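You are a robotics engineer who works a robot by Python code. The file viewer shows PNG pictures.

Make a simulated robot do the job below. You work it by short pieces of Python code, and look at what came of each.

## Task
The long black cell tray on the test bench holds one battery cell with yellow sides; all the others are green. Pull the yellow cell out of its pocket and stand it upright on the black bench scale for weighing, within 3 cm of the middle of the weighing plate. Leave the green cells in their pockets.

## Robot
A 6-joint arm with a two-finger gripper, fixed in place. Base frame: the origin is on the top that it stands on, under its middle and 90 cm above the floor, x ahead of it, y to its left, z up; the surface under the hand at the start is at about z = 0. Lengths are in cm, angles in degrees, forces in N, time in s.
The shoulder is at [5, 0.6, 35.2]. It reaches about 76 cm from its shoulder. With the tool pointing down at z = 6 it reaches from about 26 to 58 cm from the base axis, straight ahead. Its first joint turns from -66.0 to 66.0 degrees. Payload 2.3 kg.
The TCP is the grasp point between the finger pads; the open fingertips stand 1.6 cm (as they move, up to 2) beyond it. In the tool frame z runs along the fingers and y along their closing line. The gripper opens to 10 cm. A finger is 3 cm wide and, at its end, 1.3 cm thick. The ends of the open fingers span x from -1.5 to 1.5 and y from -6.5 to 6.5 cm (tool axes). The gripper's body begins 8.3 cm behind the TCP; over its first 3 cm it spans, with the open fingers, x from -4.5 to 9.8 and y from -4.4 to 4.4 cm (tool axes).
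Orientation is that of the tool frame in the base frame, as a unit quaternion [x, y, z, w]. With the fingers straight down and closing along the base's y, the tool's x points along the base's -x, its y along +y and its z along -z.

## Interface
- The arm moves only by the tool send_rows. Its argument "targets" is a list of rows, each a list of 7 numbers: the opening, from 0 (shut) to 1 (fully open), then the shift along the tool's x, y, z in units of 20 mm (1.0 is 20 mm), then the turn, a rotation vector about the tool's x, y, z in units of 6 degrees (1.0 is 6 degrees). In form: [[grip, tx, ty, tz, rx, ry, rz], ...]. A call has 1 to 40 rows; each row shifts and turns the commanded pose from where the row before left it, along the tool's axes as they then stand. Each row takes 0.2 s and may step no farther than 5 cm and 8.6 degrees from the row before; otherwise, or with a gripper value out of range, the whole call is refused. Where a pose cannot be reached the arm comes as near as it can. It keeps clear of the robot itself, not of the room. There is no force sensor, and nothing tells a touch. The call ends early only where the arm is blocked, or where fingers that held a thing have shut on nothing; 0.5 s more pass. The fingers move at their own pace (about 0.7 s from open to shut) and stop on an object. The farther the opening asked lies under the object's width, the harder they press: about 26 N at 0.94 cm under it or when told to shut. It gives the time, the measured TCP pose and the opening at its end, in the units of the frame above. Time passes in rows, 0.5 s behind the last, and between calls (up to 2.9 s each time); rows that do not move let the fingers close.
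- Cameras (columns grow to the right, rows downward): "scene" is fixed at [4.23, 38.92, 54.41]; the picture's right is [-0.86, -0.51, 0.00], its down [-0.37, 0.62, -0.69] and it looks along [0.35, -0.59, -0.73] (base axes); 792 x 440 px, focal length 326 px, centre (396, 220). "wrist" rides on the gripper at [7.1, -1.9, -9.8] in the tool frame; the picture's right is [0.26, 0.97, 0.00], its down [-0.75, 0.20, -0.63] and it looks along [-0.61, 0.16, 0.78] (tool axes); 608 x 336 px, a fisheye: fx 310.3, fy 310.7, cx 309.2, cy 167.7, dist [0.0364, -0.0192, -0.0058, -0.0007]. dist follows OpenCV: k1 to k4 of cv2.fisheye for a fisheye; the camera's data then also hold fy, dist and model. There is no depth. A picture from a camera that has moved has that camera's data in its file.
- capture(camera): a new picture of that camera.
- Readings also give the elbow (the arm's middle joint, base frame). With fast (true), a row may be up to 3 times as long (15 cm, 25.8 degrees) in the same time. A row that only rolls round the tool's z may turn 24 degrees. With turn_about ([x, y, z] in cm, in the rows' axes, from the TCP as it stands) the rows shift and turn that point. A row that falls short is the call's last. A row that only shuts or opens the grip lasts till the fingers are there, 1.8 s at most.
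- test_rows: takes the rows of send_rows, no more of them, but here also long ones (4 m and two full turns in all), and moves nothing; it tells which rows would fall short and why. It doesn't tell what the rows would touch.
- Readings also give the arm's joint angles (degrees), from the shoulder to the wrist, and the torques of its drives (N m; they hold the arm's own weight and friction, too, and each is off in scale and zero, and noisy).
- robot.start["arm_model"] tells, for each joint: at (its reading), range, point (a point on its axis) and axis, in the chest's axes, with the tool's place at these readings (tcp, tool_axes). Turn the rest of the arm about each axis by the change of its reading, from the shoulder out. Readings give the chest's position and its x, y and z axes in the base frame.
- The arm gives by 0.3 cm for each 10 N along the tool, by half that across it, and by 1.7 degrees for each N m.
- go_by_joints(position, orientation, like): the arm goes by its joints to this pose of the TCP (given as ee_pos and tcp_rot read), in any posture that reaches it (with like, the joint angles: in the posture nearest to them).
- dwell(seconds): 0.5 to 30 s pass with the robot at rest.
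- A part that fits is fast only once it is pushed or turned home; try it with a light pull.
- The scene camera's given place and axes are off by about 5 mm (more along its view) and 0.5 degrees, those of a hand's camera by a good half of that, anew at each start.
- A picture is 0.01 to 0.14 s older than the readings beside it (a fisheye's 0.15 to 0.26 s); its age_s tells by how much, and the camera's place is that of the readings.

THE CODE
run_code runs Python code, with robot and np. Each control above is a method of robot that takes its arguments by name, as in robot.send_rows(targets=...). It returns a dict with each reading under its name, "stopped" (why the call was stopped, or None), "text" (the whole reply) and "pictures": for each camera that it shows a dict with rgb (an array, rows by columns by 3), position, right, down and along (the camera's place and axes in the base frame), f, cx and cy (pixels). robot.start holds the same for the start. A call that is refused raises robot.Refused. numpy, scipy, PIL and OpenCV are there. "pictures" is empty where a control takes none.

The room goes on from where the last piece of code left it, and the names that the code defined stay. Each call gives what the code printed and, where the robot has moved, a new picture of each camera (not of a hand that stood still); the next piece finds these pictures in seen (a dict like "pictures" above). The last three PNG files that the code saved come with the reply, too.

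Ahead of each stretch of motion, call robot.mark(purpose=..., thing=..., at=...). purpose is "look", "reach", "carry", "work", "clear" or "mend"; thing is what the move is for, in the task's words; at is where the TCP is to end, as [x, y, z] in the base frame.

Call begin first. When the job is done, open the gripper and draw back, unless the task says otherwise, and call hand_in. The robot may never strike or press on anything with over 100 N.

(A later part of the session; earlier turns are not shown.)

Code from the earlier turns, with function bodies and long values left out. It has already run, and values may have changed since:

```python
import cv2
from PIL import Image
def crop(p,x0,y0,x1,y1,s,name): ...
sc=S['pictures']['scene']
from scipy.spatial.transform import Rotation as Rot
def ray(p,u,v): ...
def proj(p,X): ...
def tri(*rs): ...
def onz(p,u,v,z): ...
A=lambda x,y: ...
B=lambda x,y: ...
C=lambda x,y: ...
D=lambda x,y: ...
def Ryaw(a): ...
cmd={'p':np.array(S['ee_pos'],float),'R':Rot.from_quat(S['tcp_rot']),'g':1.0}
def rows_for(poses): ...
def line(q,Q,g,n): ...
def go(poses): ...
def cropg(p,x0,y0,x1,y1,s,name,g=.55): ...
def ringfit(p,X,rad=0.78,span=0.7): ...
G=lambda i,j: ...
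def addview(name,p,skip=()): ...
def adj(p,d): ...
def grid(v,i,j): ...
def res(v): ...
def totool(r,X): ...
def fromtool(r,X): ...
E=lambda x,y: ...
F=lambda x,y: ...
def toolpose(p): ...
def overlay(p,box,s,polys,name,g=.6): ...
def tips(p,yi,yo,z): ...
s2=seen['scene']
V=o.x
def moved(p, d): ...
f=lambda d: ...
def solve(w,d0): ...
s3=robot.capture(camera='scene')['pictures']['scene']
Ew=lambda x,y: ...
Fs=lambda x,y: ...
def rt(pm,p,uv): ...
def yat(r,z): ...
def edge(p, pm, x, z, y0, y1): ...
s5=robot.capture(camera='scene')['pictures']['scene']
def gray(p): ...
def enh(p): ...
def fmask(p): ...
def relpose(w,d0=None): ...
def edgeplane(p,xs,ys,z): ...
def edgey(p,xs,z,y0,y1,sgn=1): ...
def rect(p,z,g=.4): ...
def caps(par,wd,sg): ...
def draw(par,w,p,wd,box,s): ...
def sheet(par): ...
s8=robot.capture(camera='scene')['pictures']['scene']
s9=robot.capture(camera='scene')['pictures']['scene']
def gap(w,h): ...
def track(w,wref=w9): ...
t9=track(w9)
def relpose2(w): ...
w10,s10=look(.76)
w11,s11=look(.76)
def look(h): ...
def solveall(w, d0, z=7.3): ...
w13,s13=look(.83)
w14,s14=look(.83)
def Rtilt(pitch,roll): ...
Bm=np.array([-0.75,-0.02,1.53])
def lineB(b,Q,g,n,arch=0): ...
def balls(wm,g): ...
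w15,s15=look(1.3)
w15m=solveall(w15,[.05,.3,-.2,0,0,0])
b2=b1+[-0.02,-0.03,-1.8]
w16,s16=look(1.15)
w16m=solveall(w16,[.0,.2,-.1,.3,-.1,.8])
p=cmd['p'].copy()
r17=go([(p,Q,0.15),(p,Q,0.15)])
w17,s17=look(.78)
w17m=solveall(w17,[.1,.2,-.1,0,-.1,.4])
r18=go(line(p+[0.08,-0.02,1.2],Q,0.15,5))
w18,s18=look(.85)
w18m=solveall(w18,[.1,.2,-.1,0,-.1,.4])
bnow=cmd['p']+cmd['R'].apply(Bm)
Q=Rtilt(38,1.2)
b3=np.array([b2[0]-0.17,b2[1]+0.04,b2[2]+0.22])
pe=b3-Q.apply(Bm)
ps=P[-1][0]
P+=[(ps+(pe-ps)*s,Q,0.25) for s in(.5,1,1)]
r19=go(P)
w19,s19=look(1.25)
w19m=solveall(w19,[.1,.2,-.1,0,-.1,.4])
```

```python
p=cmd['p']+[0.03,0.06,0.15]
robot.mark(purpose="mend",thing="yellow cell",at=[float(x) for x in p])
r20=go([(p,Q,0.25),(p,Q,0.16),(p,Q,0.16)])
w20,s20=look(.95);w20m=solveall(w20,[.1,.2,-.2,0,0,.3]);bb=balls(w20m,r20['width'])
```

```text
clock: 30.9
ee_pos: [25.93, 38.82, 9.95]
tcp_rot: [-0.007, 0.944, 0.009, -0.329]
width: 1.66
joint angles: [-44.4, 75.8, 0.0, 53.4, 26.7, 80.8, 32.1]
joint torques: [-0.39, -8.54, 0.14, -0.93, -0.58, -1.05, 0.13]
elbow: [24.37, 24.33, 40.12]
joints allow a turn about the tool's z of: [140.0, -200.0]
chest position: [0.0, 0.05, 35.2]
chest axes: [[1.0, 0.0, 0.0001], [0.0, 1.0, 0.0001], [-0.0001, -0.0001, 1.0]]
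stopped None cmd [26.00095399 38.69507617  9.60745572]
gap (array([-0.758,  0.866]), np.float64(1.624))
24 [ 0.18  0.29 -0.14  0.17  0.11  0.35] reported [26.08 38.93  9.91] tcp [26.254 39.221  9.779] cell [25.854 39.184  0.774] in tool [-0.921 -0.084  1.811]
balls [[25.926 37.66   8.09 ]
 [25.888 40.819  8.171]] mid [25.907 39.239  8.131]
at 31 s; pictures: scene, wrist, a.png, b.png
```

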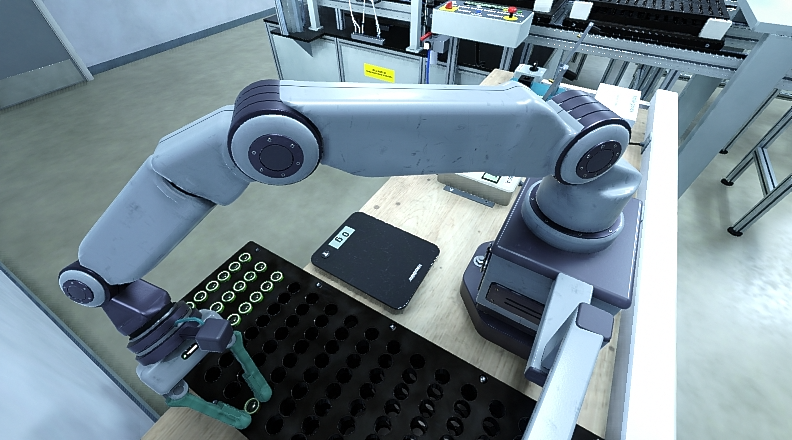

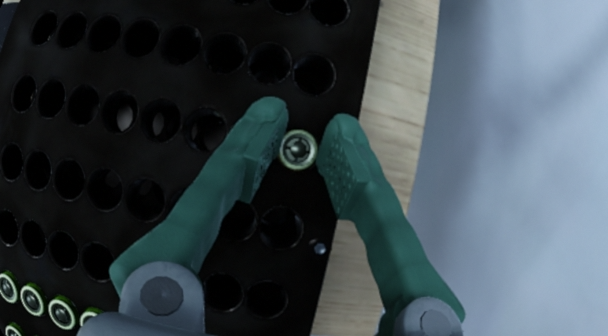

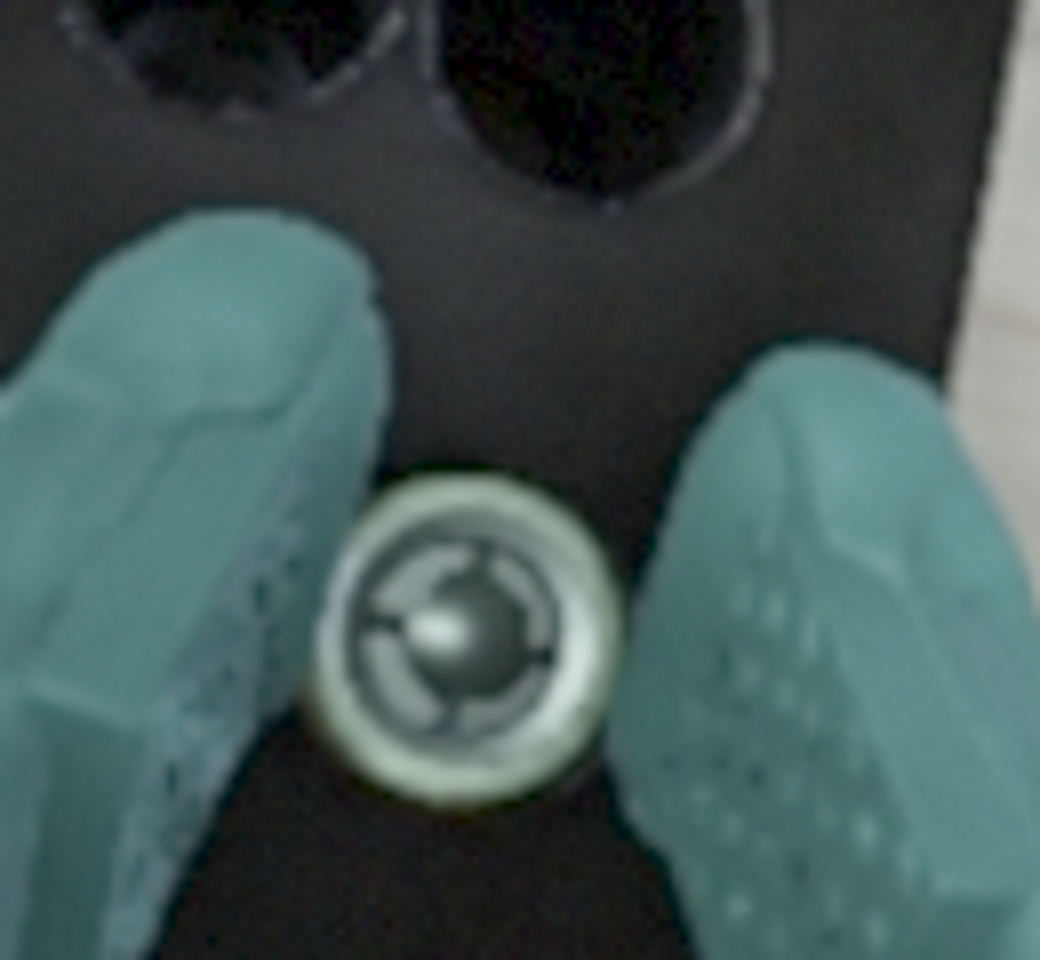

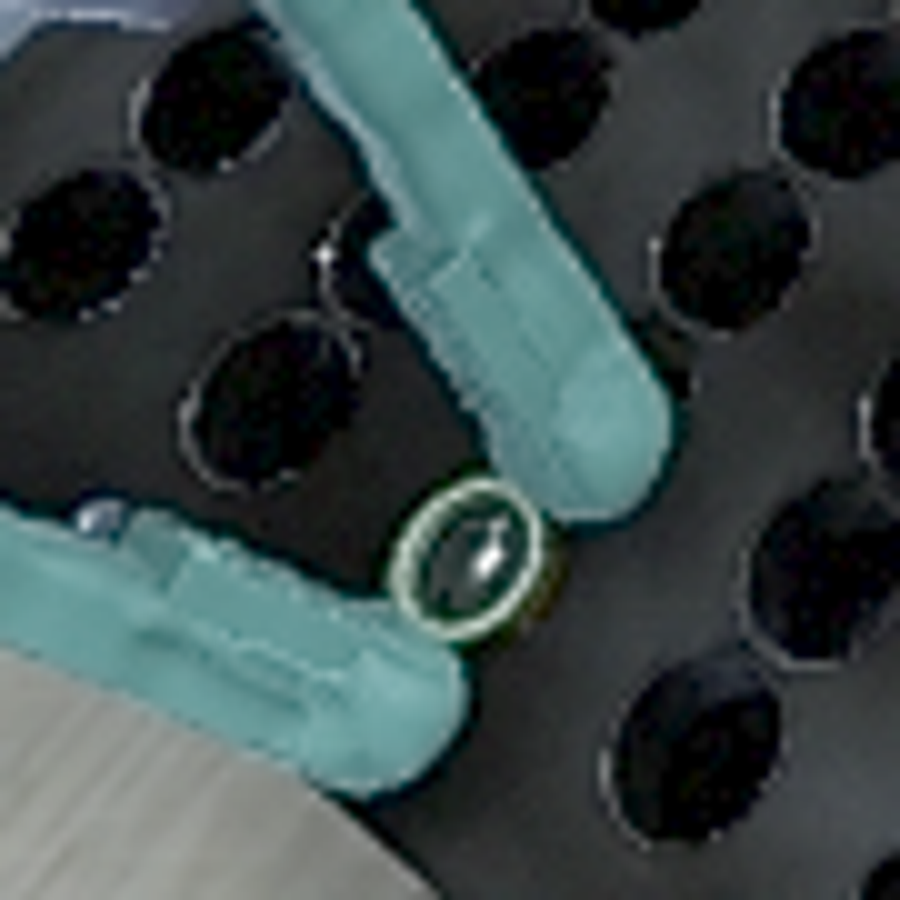

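```python
def shift(s,u,v,h):
    a=cv2.resize(gray(sc)[v-h:v+h+1,u-h:u+h+1],None,fx=16,fy=16,interpolation=cv2.INTER_CUBIC)
    b=cv2.resize(gray(s)[v-h-3:v+h+4,u-h-3:u+h+4],None,fx=16,fy=16,interpolation=cv2.INTER_CUBIC)
    l=cv2.minMaxLoc(cv2.matchTemplate(b,a,cv2.TM_CCOEFF_NORMED))[3];return np.array(l)/16-3
sa=adj(sc,V[6:12])
for nm,s in [('0',sc),('2',s2),('3',s3),('5',s5),('8',s8),('9',s9),('10',s10),('11',s11),('15',s15),('16',s16),('17',s17),('18',s18),('19',s19),('20',s20)]:
    q=dict(sa);q['rgb']=s['rgb']
    print(nm,ringfit(q,grid(V,5,7),rad=.84,span=.2)[1].round(3),'screw',shift(s,483,379,6),'g',shift(s,276,276,7),'scale',shift(s,342,237,8))
for nm,w,h in(('16',w16,1.1),('17',w17,.93),('18',w18,.74),('19',w19,1.23),('20',w20,.81),('10',w10,.75),('11',w11,.73),('13',w13,.84),('14',w14,.82)):print(nm,gap(w,h),(track(w)-t9).round(3))
```

```text
0 [25.897 39.218  0.832] screw [0. 0.] g [0. 0.] scale [0. 0.]
2 [25.896 39.218  0.832] screw [0.     0.0625] g [0. 0.] scale [0. 0.]
3 [25.894 39.222  0.828] screw [0.     0.0625] g [0.     0.0625] scale [0. 0.]
5 [25.862 39.252  0.826] screw [0.     0.0625] g [0. 0.] scale [0. 0.]
8 [25.866 39.249  0.825] screw [0.     0.0625] g [0. 0.] scale [0. 0.]
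9 [25.897 39.192  0.819] screw [0.     0.0625] g [0. 0.] scale [0. 0.]
10 [25.857 39.298  0.837] screw [0.     0.0625] g [0. 0.] scale [0. 0.]
11 [25.892 39.215  0.824] screw [0.     0.0625] g [0. 0.] scale [0. 0.]
15 [25.898 39.256  0.837] screw [0. 0.] g [0. 0.] scale [0. 0.]
16 [25.88  39.239  0.827] screw [0. 0.] g [0.     0.0625] scale [0. 0.]
17 [25.883 39.153  0.82 ] screw [0.     0.0625] g [0.     0.0625] scale [0. 0.]
18 [25.893 39.195  0.819] screw [0.     0.0625] g [0. 0.] scale [0. 0.]
19 [25.885 39.197  0.825] screw [0.     0.0625] g [0.     0.0625] scale [0. 0.]
20 [25.901 39.217  0.826] screw [0.     0.0625] g [0.     0.0625] scale [0. 0.]
16 (array([-1.123,  1.074]), np.float64(2.197)) [-1.088  1.305]
17 (array([-0.955,  0.919]), np.float64(1.874)) [-1.059  1.474]
18 (array([-0.716,  0.765]), np.float64(1.481)) [-1.082  1.362]
19 (array([-1.263,  1.208]), np.float64(2.472)) [-0.248  0.634]
20 (array([-0.758,  0.867]), np.float64(1.625)) [0.224 1.425]
10 (array([-0.76 ,  0.745]), np.float64(1.505)) [ 0.128 -0.091]
11 (array([-0.746,  0.721]), np.float64(1.467)) [ 0.151 -0.109]
13 (array([-0.863,  0.814]), np.float64(1.677)) [-1.082  1.503]
14 (array([-0.845,  0.807]), np.float64(1.652)) [-1.083  1.495]
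at 31 s; pictures: none, as the robot has not moved
```

```python
r21=go([(p,Q,0.127),(p,Q,0.127),(p,Q,0.127)])
w21,s21=look(.75);w21m=solveall(w21,[.1,.2,-.2,0,0,.3]);bb=balls(w21m,r21['width'])
```

```text
clock: 31.9
ee_pos: [26.03, 38.69, 9.79]
tcp_rot: [-0.008, 0.946, 0.012, -0.324]
width: 1.66
joint angles: [-44.4, 75.2, 0.0, 54.7, 26.8, 79.8, 31.5]
joint torques: [-0.92, -9.78, 0.24, -0.87, -0.28, -0.26, 0.01]
elbow: [24.7, 24.29, 40.56]
joints allow a turn about the tool's z of: [140.0, -200.0]
chest position: [0.0, 0.05, 35.2]
chest axes: [[1.0, 0.0, 0.0], [0.0, 1.0, 0.0001], [0.0, -0.0001, 1.0]]
stopped None cmd [26.00095399 38.69507617  9.60745572]
gap (array([-0.756,  0.481]), np.float64(1.237))
24 [ 0.11  0.35 -0.11  0.18  0.05  0.24] reported [26.14 38.8   9.86] tcp [26.251 39.147  9.755] cell [25.882 39.129  0.769] in tool [-0.922 -0.075  1.777]
balls [[25.929 37.595  8.056]
 [25.895 40.753  8.154]] mid [25.912 39.174  8.105]
at 32 s; pictures: scene, wrist, a.png, b.png
```

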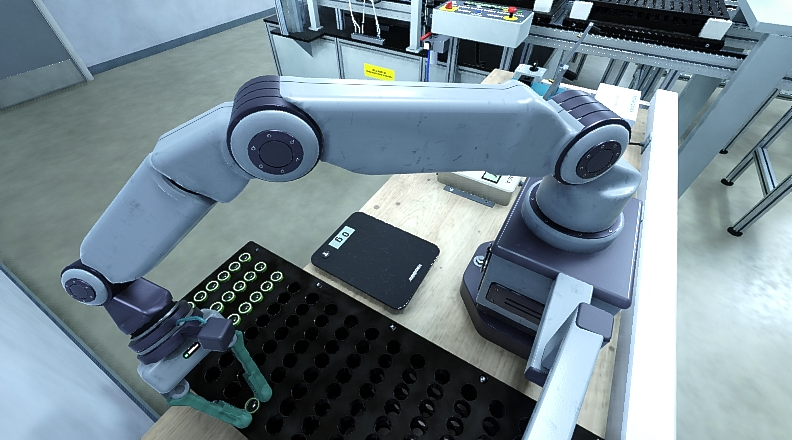

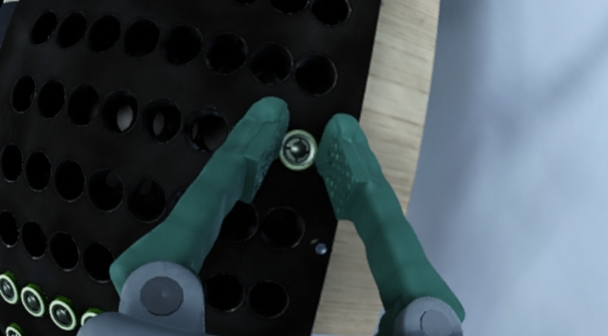

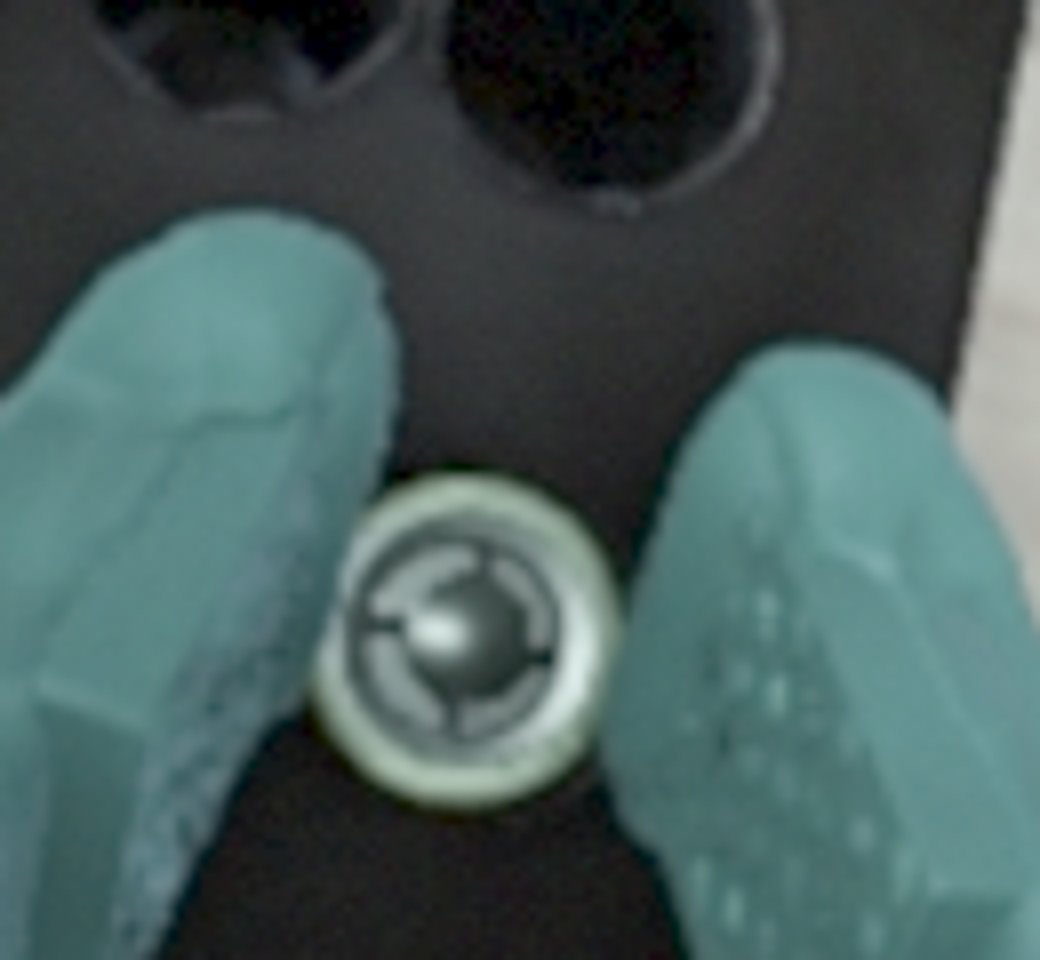

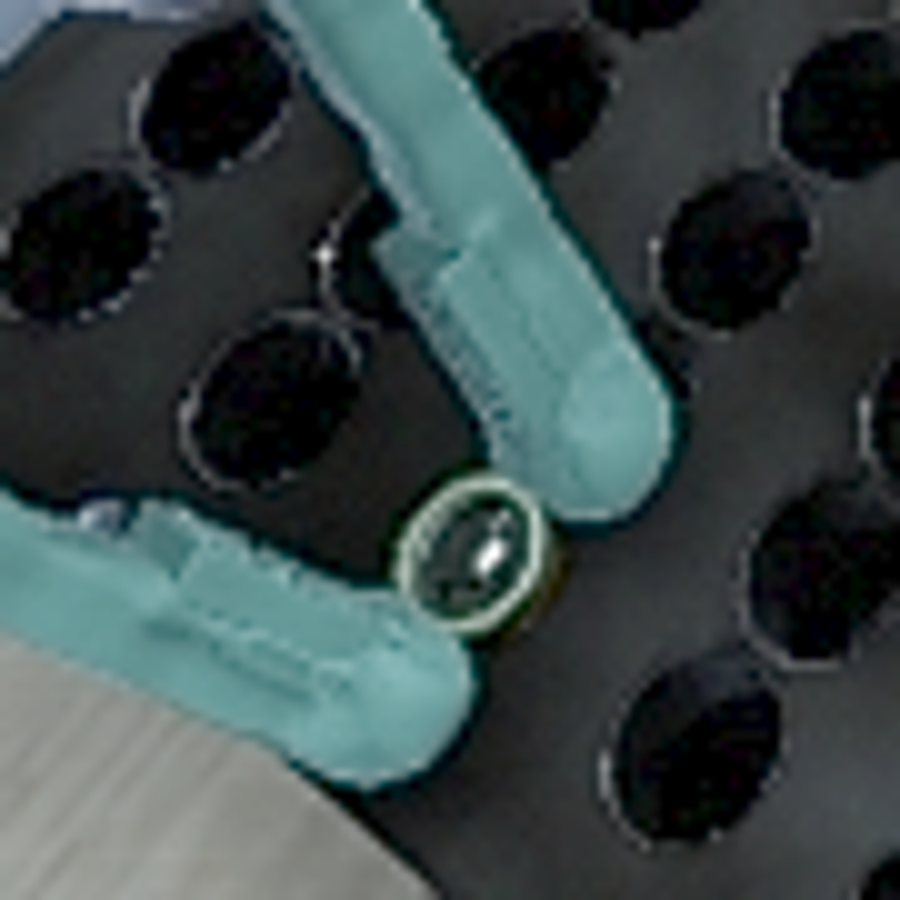

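```python
robot.mark(purpose="work",thing="yellow cell",at=[26.03,38.7,18.5])
r22=go(line(p+[0.03,0.0,1.2],Q,0.127,5))
w22,s22=look(.8);w22m=solveall(w22,[.1,.25,-.2,0,0,.3]);bb=balls(w22m,r22['width'])
```

```text
clock: 33.0
ee_pos: [26.04, 38.59, 10.66]
tcp_rot: [-0.007, 0.946, 0.011, -0.324]
width: 1.29
joint angles: [-44.4, 74.0, 0.0, 55.4, 26.6, 80.2, 31.8]
joint torques: [-1.66, -14.13, 0.17, -1.39, 0.29, 0.94, 0.07]
elbow: [24.59, 24.04, 40.73]
joints allow a turn about the tool's z of: [140.0, -200.0]
chest position: [0.0, 0.05, 35.2]
chest axes: [[1.0, 0.0, 0.0], [0.0, 1.0, 0.0], [0.0, 0.0, 1.0]]
stopped in row 5: the held thing left the tool; the commanded pose is now the measured one
stopped stopped in row 5: the held thing left the tool; the commanded pose is now the measured one cmd [26.03095399 38.69507617 10.80745572]
gap (array([-1.04 ,  0.716]), np.float64(1.756))
26 [ 0.1   0.35 -0.37  0.21  0.04  0.21] reported [26.18 38.75 10.7 ] tcp [26.286 39.099 10.334] cell [25.864 39.085  0.803] in tool [-1.227 -0.088  2.271]
balls [[25.988 37.731  8.664]
 [25.958 40.52   8.75 ]] mid [25.973 39.126  8.707]
at 33 s; pictures: scene, wrist, a.png, b.png
```

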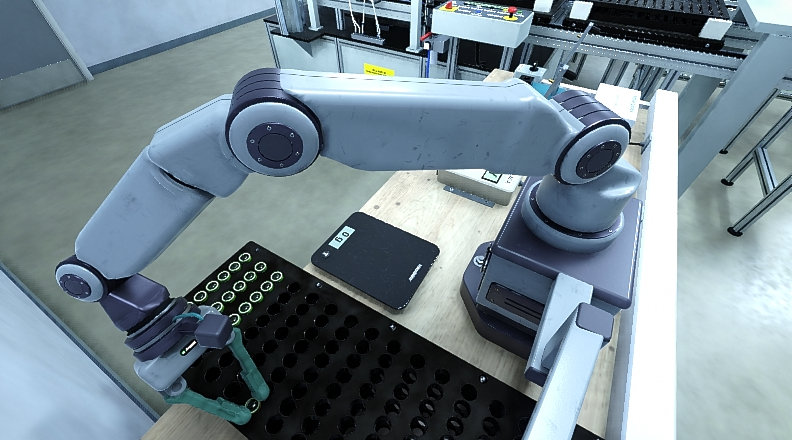

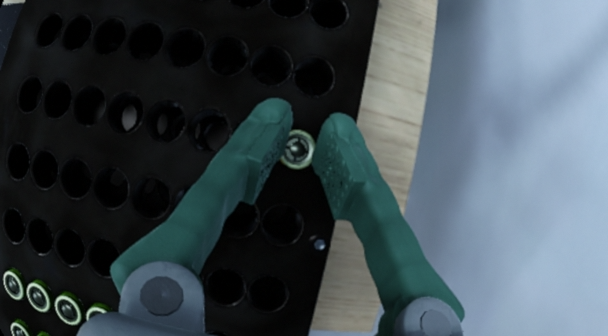

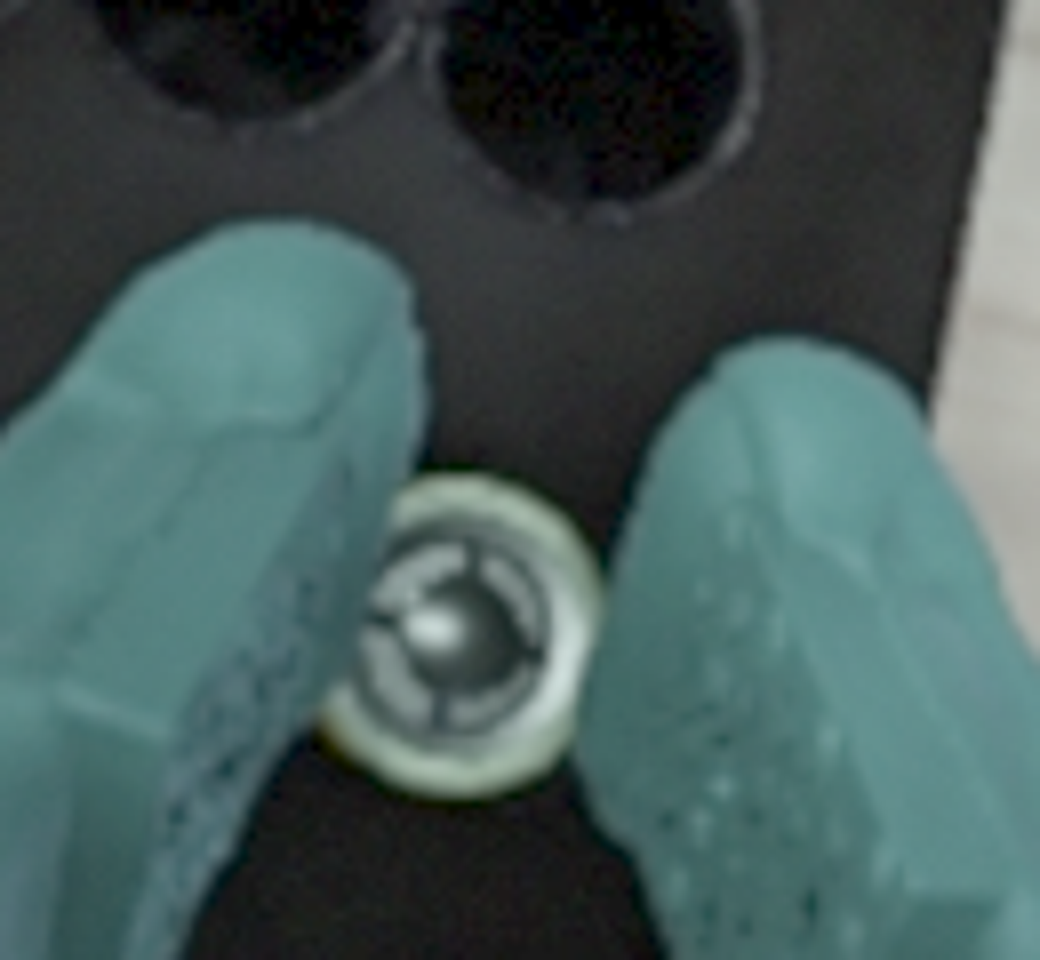

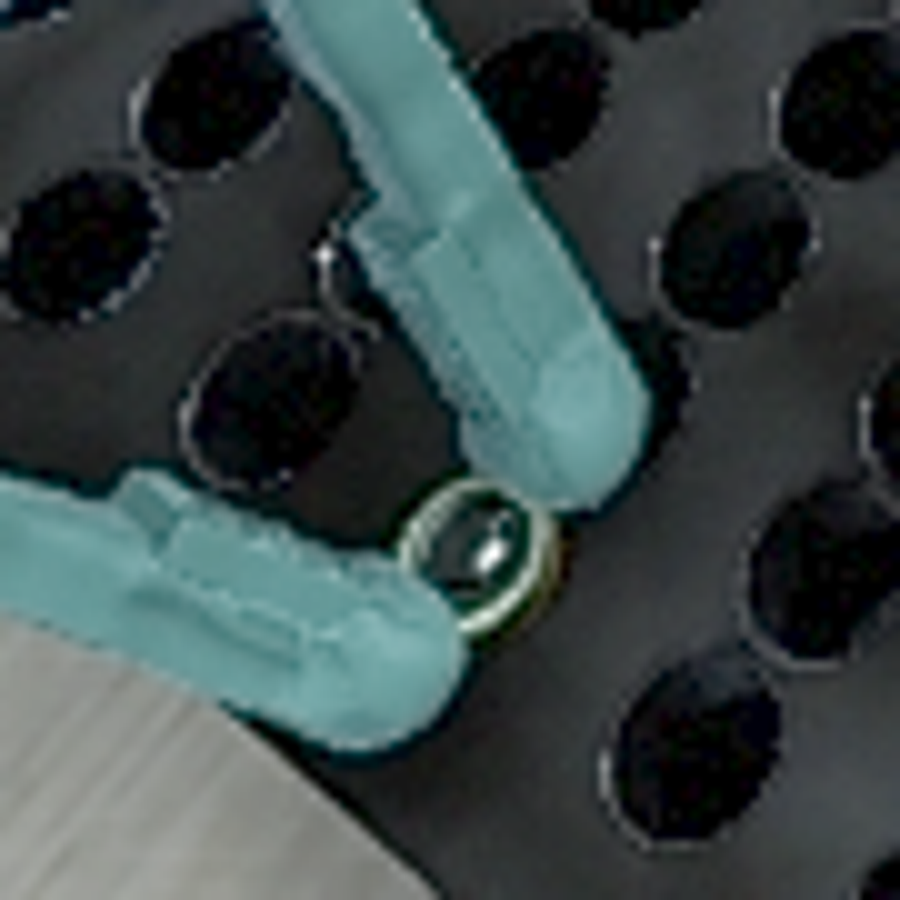

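```python
r23=robot.dwell(seconds=0.5);print(r23['text'])
w23,s23=look(.65);w23m=solveall(w23,[.1,.25,-.2,0,0,.3]);bb=balls(w23m,r23['width'])
def vents(wm):
    wa=adj(wm,V[12:]);n=500;xs=np.linspace(-1.6,1.6,n);Xg,Yg=np.meshgrid(xs,xs,indexing='ij')
    q=proj(wa,np.stack([25.875+Xg.ravel(),39.225+Yg.ravel(),0*Xg.ravel()+7.78],1)).astype('float32')
    im=cv2.remap(((wm['rgb']/255.)**.5*255).astype('uint8'),q[:,0].reshape(n,n),q[:,1].reshape(n,n),cv2.INTER_CUBIC)
    cv2.circle(im,(250,250),int(1.04*n/3.2),(255,0,0),1);cv2.drawMarker(im,(250,250),(255,0,0),markerSize=200);return im
Image.fromarray(np.vstack([np.hstack([vents(w) for w in ws]) for ws in((w15m,w16m,w17m,w18m),(w19m,w20m,w21m,w23m))])).resize((1600,800)).save('c.png')
```

```text
clock: 33.6
ee_pos: [26.04, 38.6, 10.68]
tcp_rot: [-0.007, 0.946, 0.011, -0.324]
width: 1.29
joint angles: [-44.4, 74.0, 0.0, 55.3, 26.6, 80.2, 31.9]
joint torques: [-1.53, -13.57, 0.1, -1.48, 0.33, 0.83, 0.0]
elbow: [24.59, 24.04, 40.73]
chest position: [0.0, 0.05, 35.2]
chest axes: [[1.0, 0.0, 0.0], [0.0, 1.0, 0.0], [0.0, 0.0, 1.0]]
gap (array([-0.662,  0.392]), np.float64(1.054))
27 [ 0.1   0.35 -0.18  0.22  0.1   0.23] reported [26.18 38.75 10.71] tcp [26.288 39.102 10.533] cell [25.877 39.093  0.798] in tool [-1.361 -0.09   2.42 ]
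balls [[25.99  37.735  8.864]
 [25.958 40.523  8.95 ]] mid [25.974 39.129  8.907]
at 34 s; pictures: scene, wrist, a.png, b.png, c.png
```

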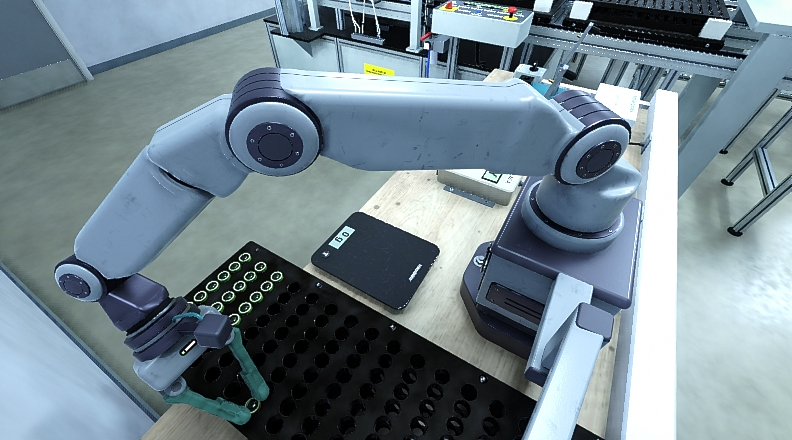

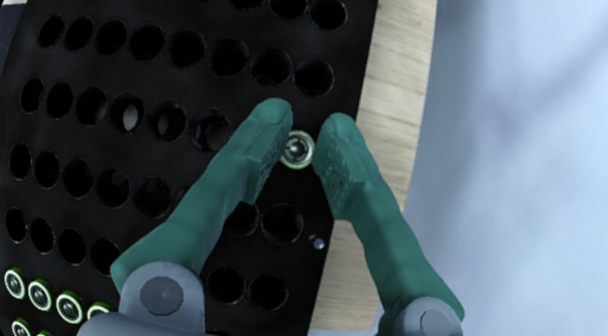

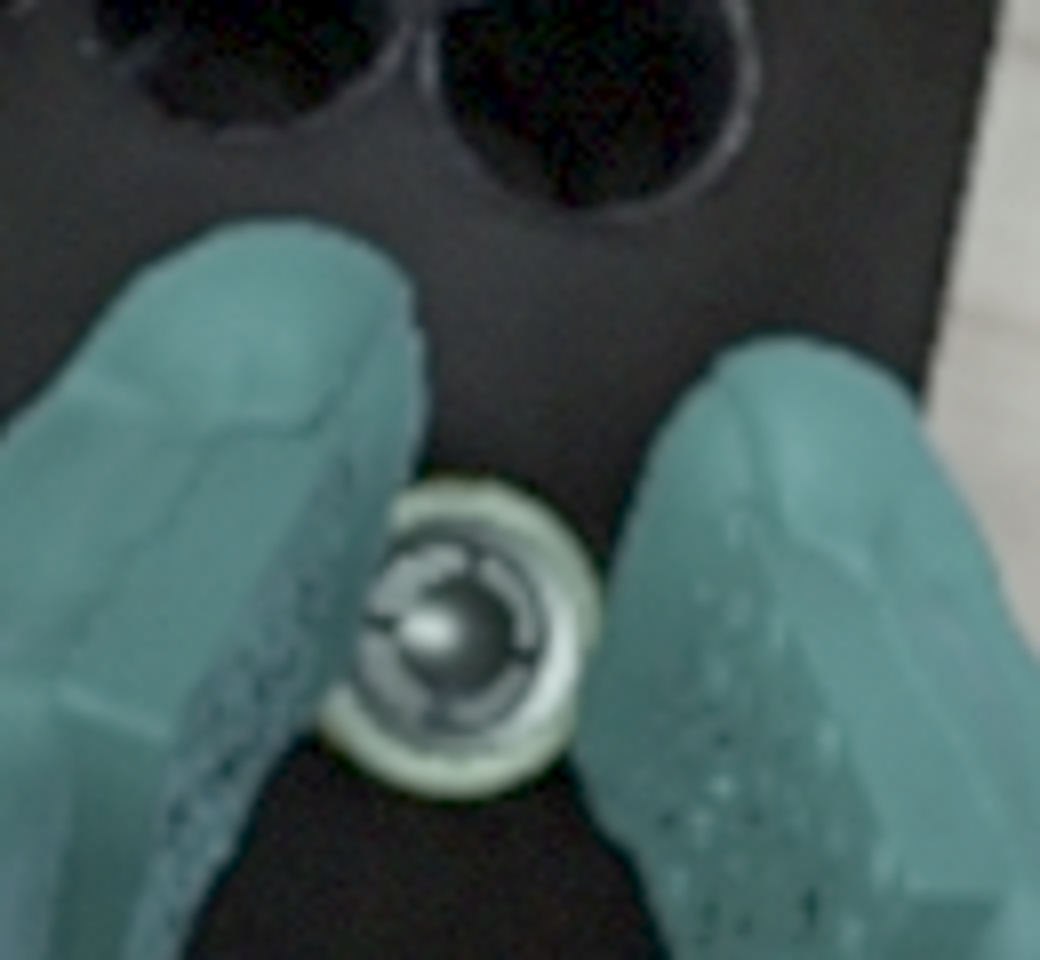

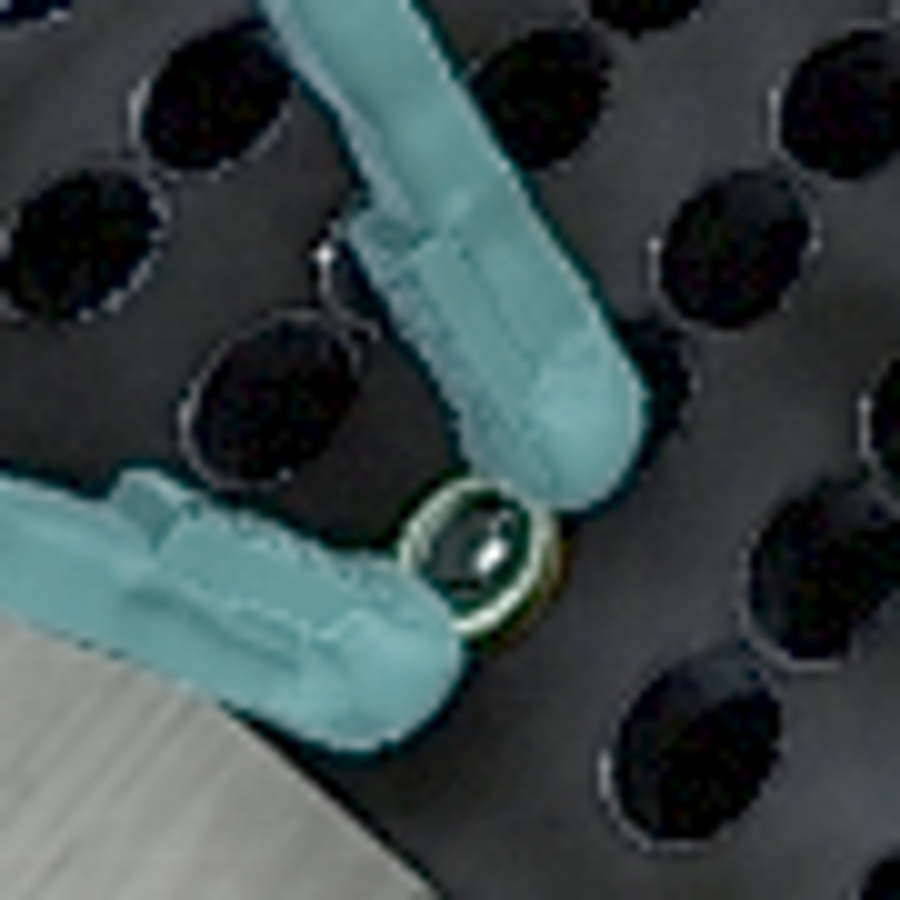

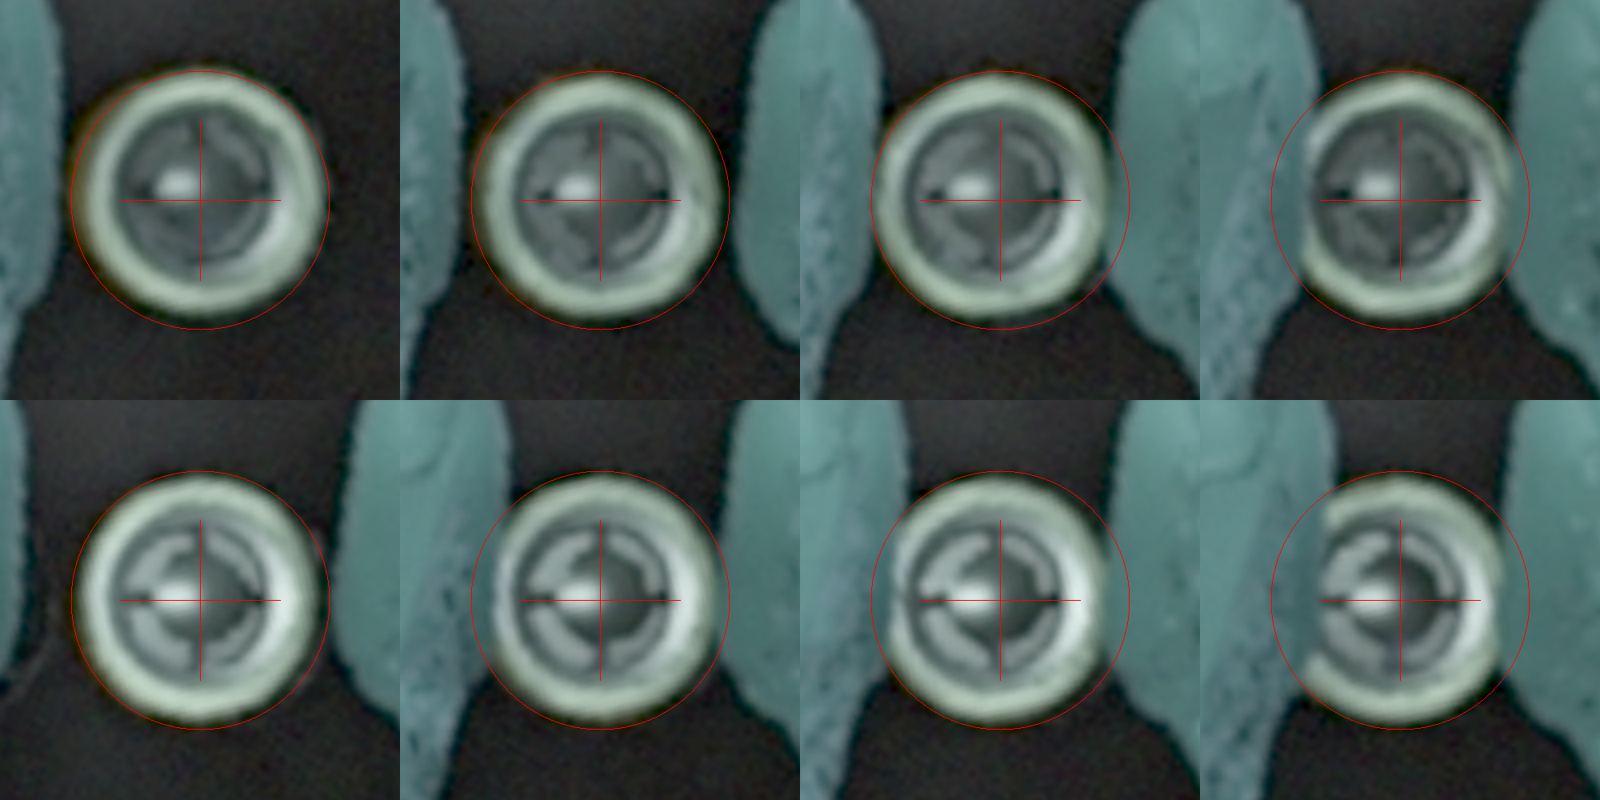

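```python
cmd['p']=np.array([26.1,38.55,10.69])
bnow=cmd['p']+cmd['R'].apply(Bm);OFF=bb.mean(0)-bnow;print(OFF)
cellxy=np.array([25.875,39.14]);LE=-55;u=np.array([np.cos(np.radians(LE)),np.sin(np.radians(LE)),0]);vv=np.array([-u[1],u[0],0])
Q=Rot.from_euler('z',LE,degrees=True)*Rtilt(64,0)
bt=np.r_[cellxy,8.95]-0.3*u
P=lineB(bt-OFF,Q,0.28,12,0.9)
print(robot.test_rows(targets=rows_for(P+[(P[-1][0]+[0,0,-1.2],Q,.2),(P[-1][0]+[0,0,8],Q,.2),(np.array([28.4,6.5,18]),Q,.2),(np.array([28.4,6.5,9.5]),Q,.2)]))['text'])
robot.mark(purpose="mend",thing="yellow cell",at=[float(x) for x in P[-1][0]-[0,0,.9]])
r24=go(P)
def rel(bb): 
    d=bb-np.r_[cellxy,0];print('rel cell (lean,close,z)',np.stack([d@u,d@vv,d[:,2]],1).round(3),'mid',(d.mean(0)@u).round(3),(d.mean(0)@vv).round(3))
w24,s24=look(1.4);w24m=solveall(w24,[.1,.25,-.2,0,0,.3]);bb=balls(w24m,r24['width']);rel(bb)
cropg(w24,230,90,370,230,7,'a.png')
```

```text
[ 0.22457942  0.56391838 -0.11570851]
every row is in reach
clock: 36.4
ee_pos: [26.1, 38.0, 10.32]
tcp_rot: [0.387, 0.753, 0.247, -0.472]
width: 2.74
joint angles: [-31.0, 71.6, 0.0, 92.1, 78.5, 66.5, 17.4]
joint torques: [-1.26, -12.01, 0.17, -0.76, 0.28, 1.51, -0.05]
elbow: [28.93, 17.76, 42.18]
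joints allow a turn about the tool's z of: [150.0, -190.0]
chest position: [0.0, 0.05, 35.2]
chest axes: [[1.0, 0.0, 0.0], [0.0, 1.0, 0.0], [0.0, 0.0, 1.0]]
stopped None cmd [26.09490761 37.97615729 10.4105119 ]
gap (array([-1.423,  1.34 ]), np.float64(2.763))
23 [ 0.2   0.06  0.06 -0.24 -0.31  0.12] reported [26.16 38.25 10.08] tcp [26.355 38.314 10.143] cell [25.879 39.154  0.83 ] in tool [-1.694  0.078  1.901]
balls [[23.991 37.969  8.757]
 [27.449 40.421  8.793]] mid [25.72  39.195  8.775]
rel cell (lean,close,z) [[-0.121 -2.215  8.757]
 [-0.146  2.024  8.793]] mid -0.134 -0.096
at 36 s; pictures: scene, wrist, b.png, a.png
```

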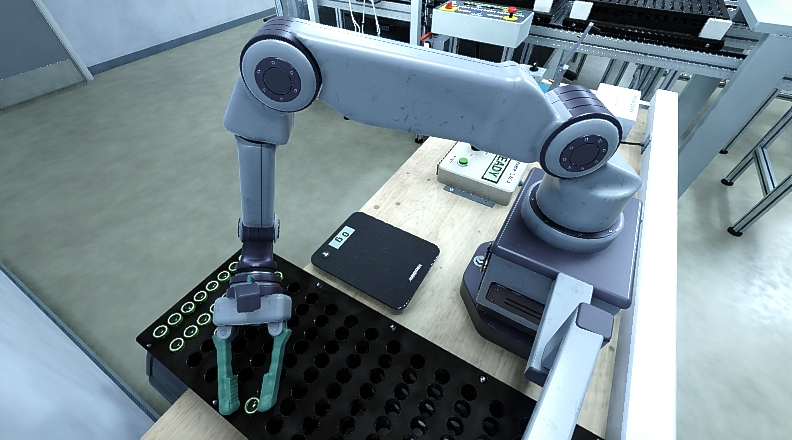

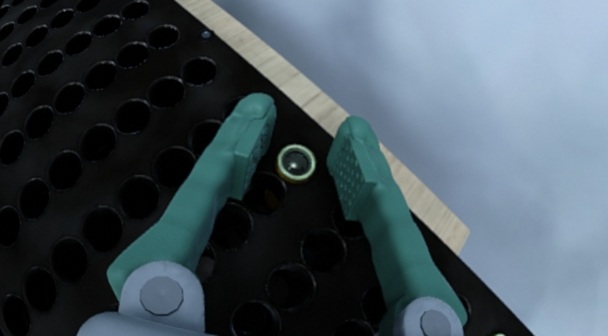

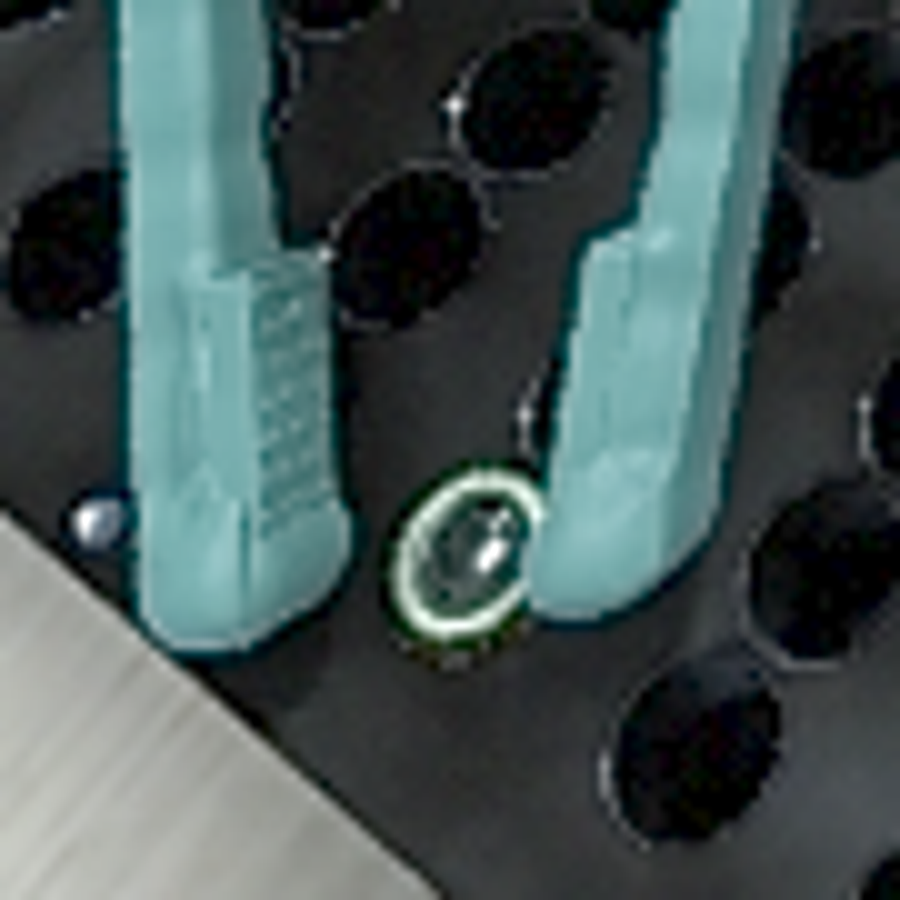

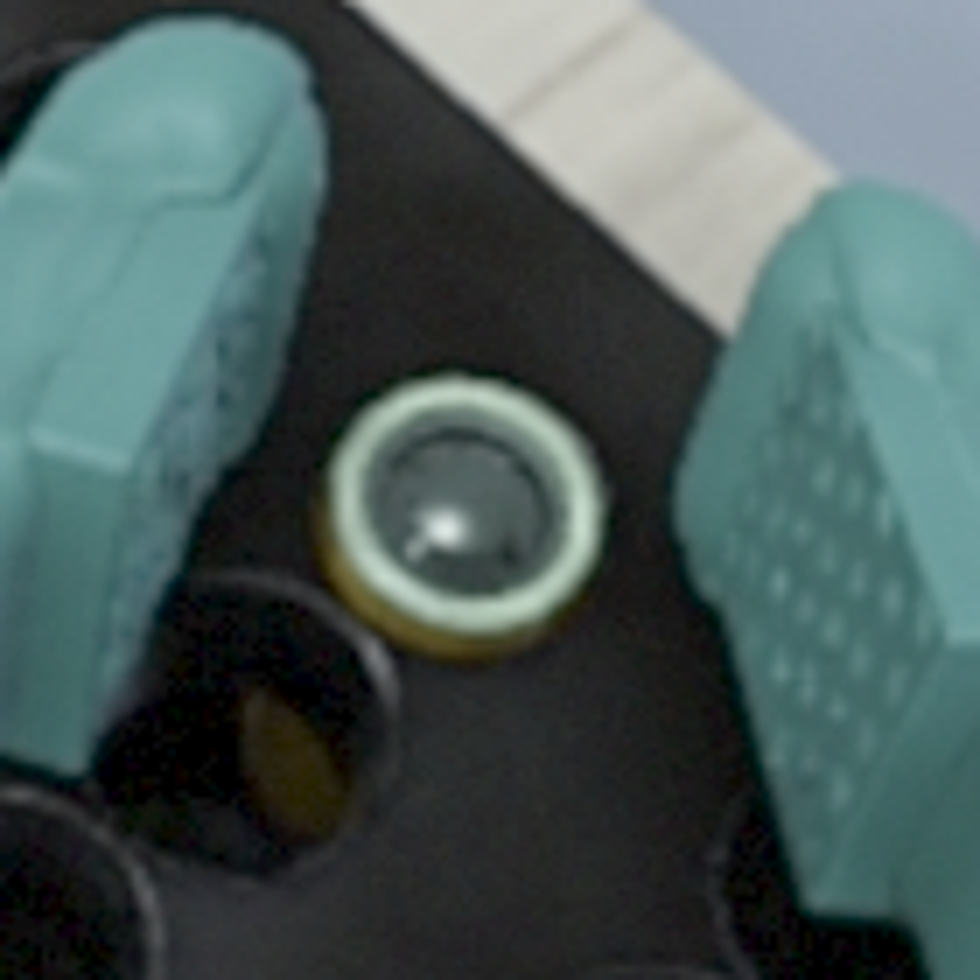

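```python
p=cmd['p']-0.17*u+0.10*vv+[0,0,-0.8]
robot.mark(purpose="mend",thing="yellow cell",at=[float(x) for x in p])
P=line(p,Q,0.24,3);P+=[P[-1]]
r25=go(P)
def lk(r):
    w=robot.capture(camera='wrist')['pictures']['wrist'];s=robot.capture(camera='scene')['pictures']['scene']
    wm=solveall(w,[.15,.1,0,-.2,-.3,.1]);b=balls(wm,r['width']);rel(b)
    cropg(w,230,90,370,230,7,'a.png');cropg(s,205,350,295,440,10,'b.png');return wm,s,b
w25m,s25,bb=lk(r25)
```

```text
clock: 37.3
ee_pos: [26.09, 38.05, 9.84]
tcp_rot: [0.386, 0.752, 0.246, -0.474]
width: 2.44
joint angles: [-31.1, 72.7, 0.0, 91.1, 78.5, 66.9, 17.4]
joint torques: [-1.2, -8.16, 0.18, -0.35, 0.21, -0.76, -0.29]
elbow: [29.47, 17.51, 41.52]
joints allow a turn about the tool's z of: [150.0, -190.0]
chest position: [0.0, 0.05, 35.2]
chest axes: [[1.0, 0.0, 0.0001], [0.0, 1.0, 0.0001], [-0.0001, -0.0001, 1.0]]
stopped None cmd [26.07931482 38.17277078  9.6105119 ]
25 [ 0.13  0.2  -0.34  0.04 -0.36  0.18] reported [26.21 38.21  9.91] tcp [26.335 38.409  9.564] cell [25.883 39.146  0.832] in tool [-1.232  0.045  1.546]
balls [[24.094 38.143  8.197]
 [27.302 40.43   8.229]] mid [25.698 39.287  8.213]
rel cell (lean,close,z) [[-0.205 -2.03   8.197]
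 [-0.238  1.909  8.229]] mid -0.221 -0.061
at 37 s; pictures: scene, wrist, a.png, b.png
```

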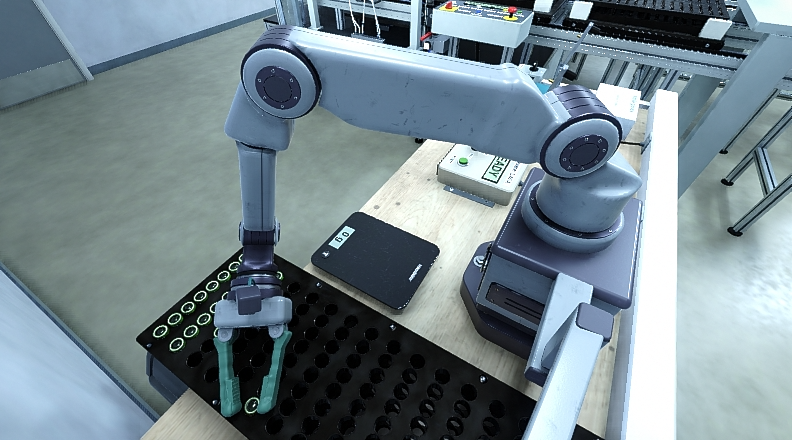

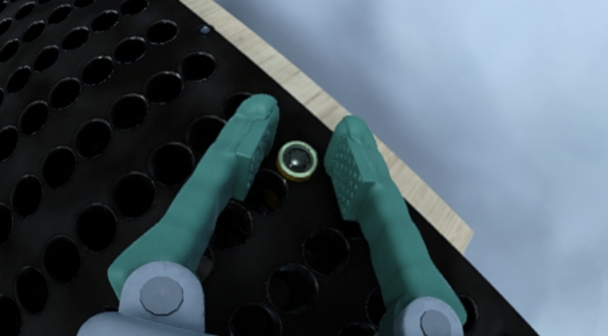

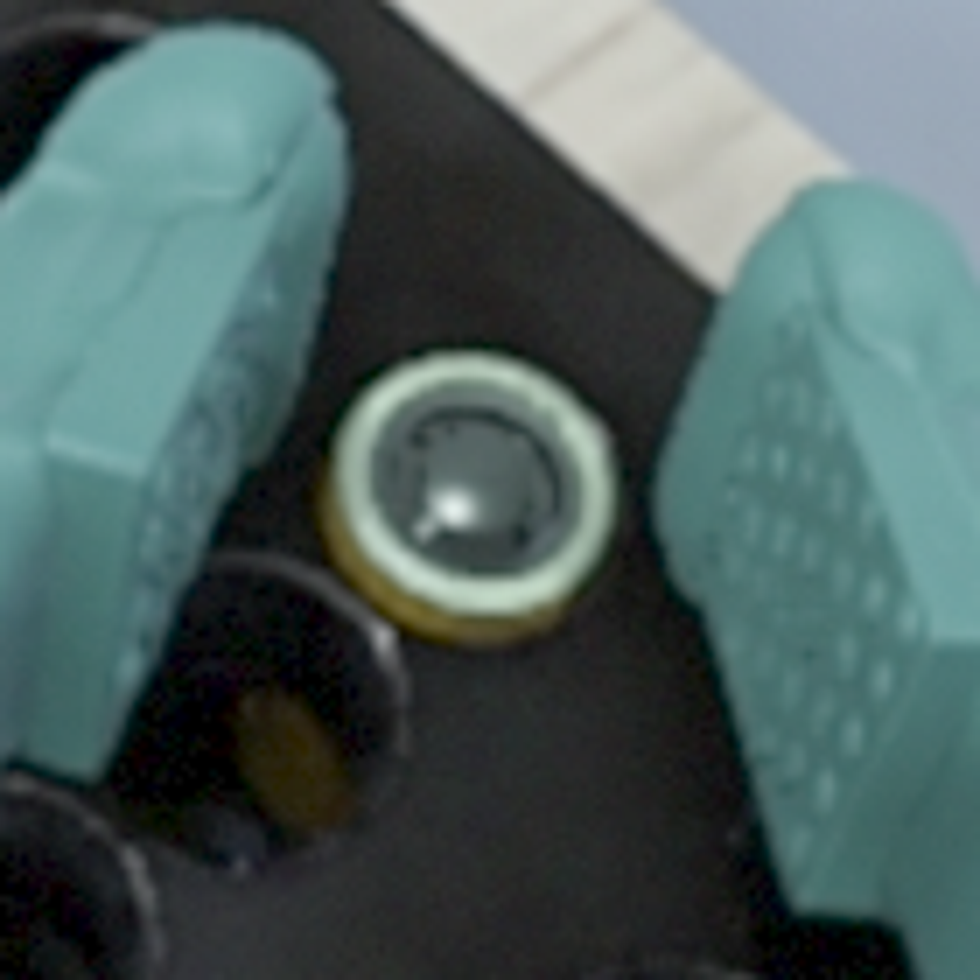

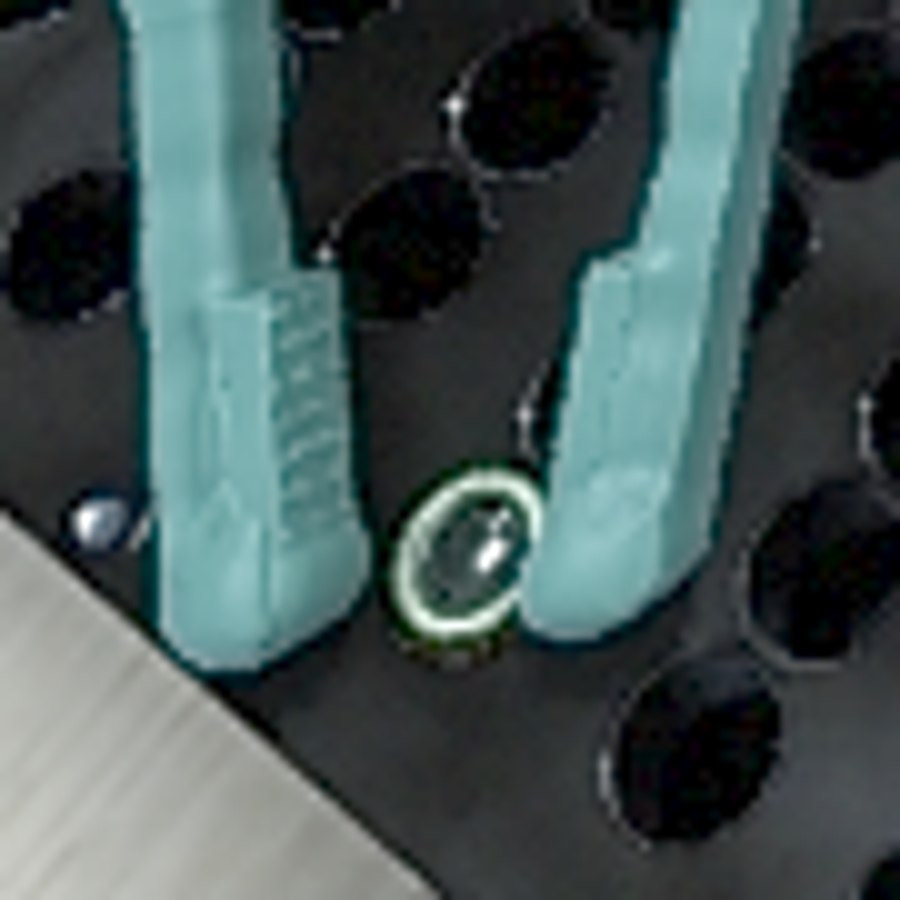

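```python
p=cmd['p']+0.04*vv
r26=go([(p,Q,0.15),(p,Q,0.15),(p,Q,0.15)])
w26m,s26,bb=lk(r26)
```

```text
clock: 38.3
ee_pos: [26.21, 38.2, 9.76]
tcp_rot: [0.388, 0.751, 0.246, -0.474]
width: 1.67
joint angles: [-31.1, 72.7, 0.0, 90.8, 78.3, 66.8, 17.9]
joint torques: [-1.44, -9.02, 0.16, -0.47, 0.14, -0.6, -0.07]
elbow: [29.15, 17.67, 41.4]
joints allow a turn about the tool's z of: [150.0, -190.0]
chest position: [0.0, 0.05, 35.2]
chest axes: [[1.0, 0.0, 0.0], [0.0, 1.0, 0.0001], [0.0, -0.0001, 1.0]]
stopped None cmd [26.11208091 38.19571384  9.6105119 ]
26 [ 0.18  0.16 -0.25  0.09 -0.18  0.16] reported [26.26 38.31  9.79] tcp [26.438 38.464  9.535] cell [25.919 39.163  0.826] in tool [-1.2   -0.026  1.542]
balls [[24.536 38.379  8.197]
 [27.116 40.22   8.215]] mid [25.826 39.3    8.206]
rel cell (lean,close,z) [[-0.145 -1.533  8.197]
 [-0.173  1.637  8.215]] mid -0.159 0.052
at 38 s; pictures: scene, wrist, a.png, b.png
```

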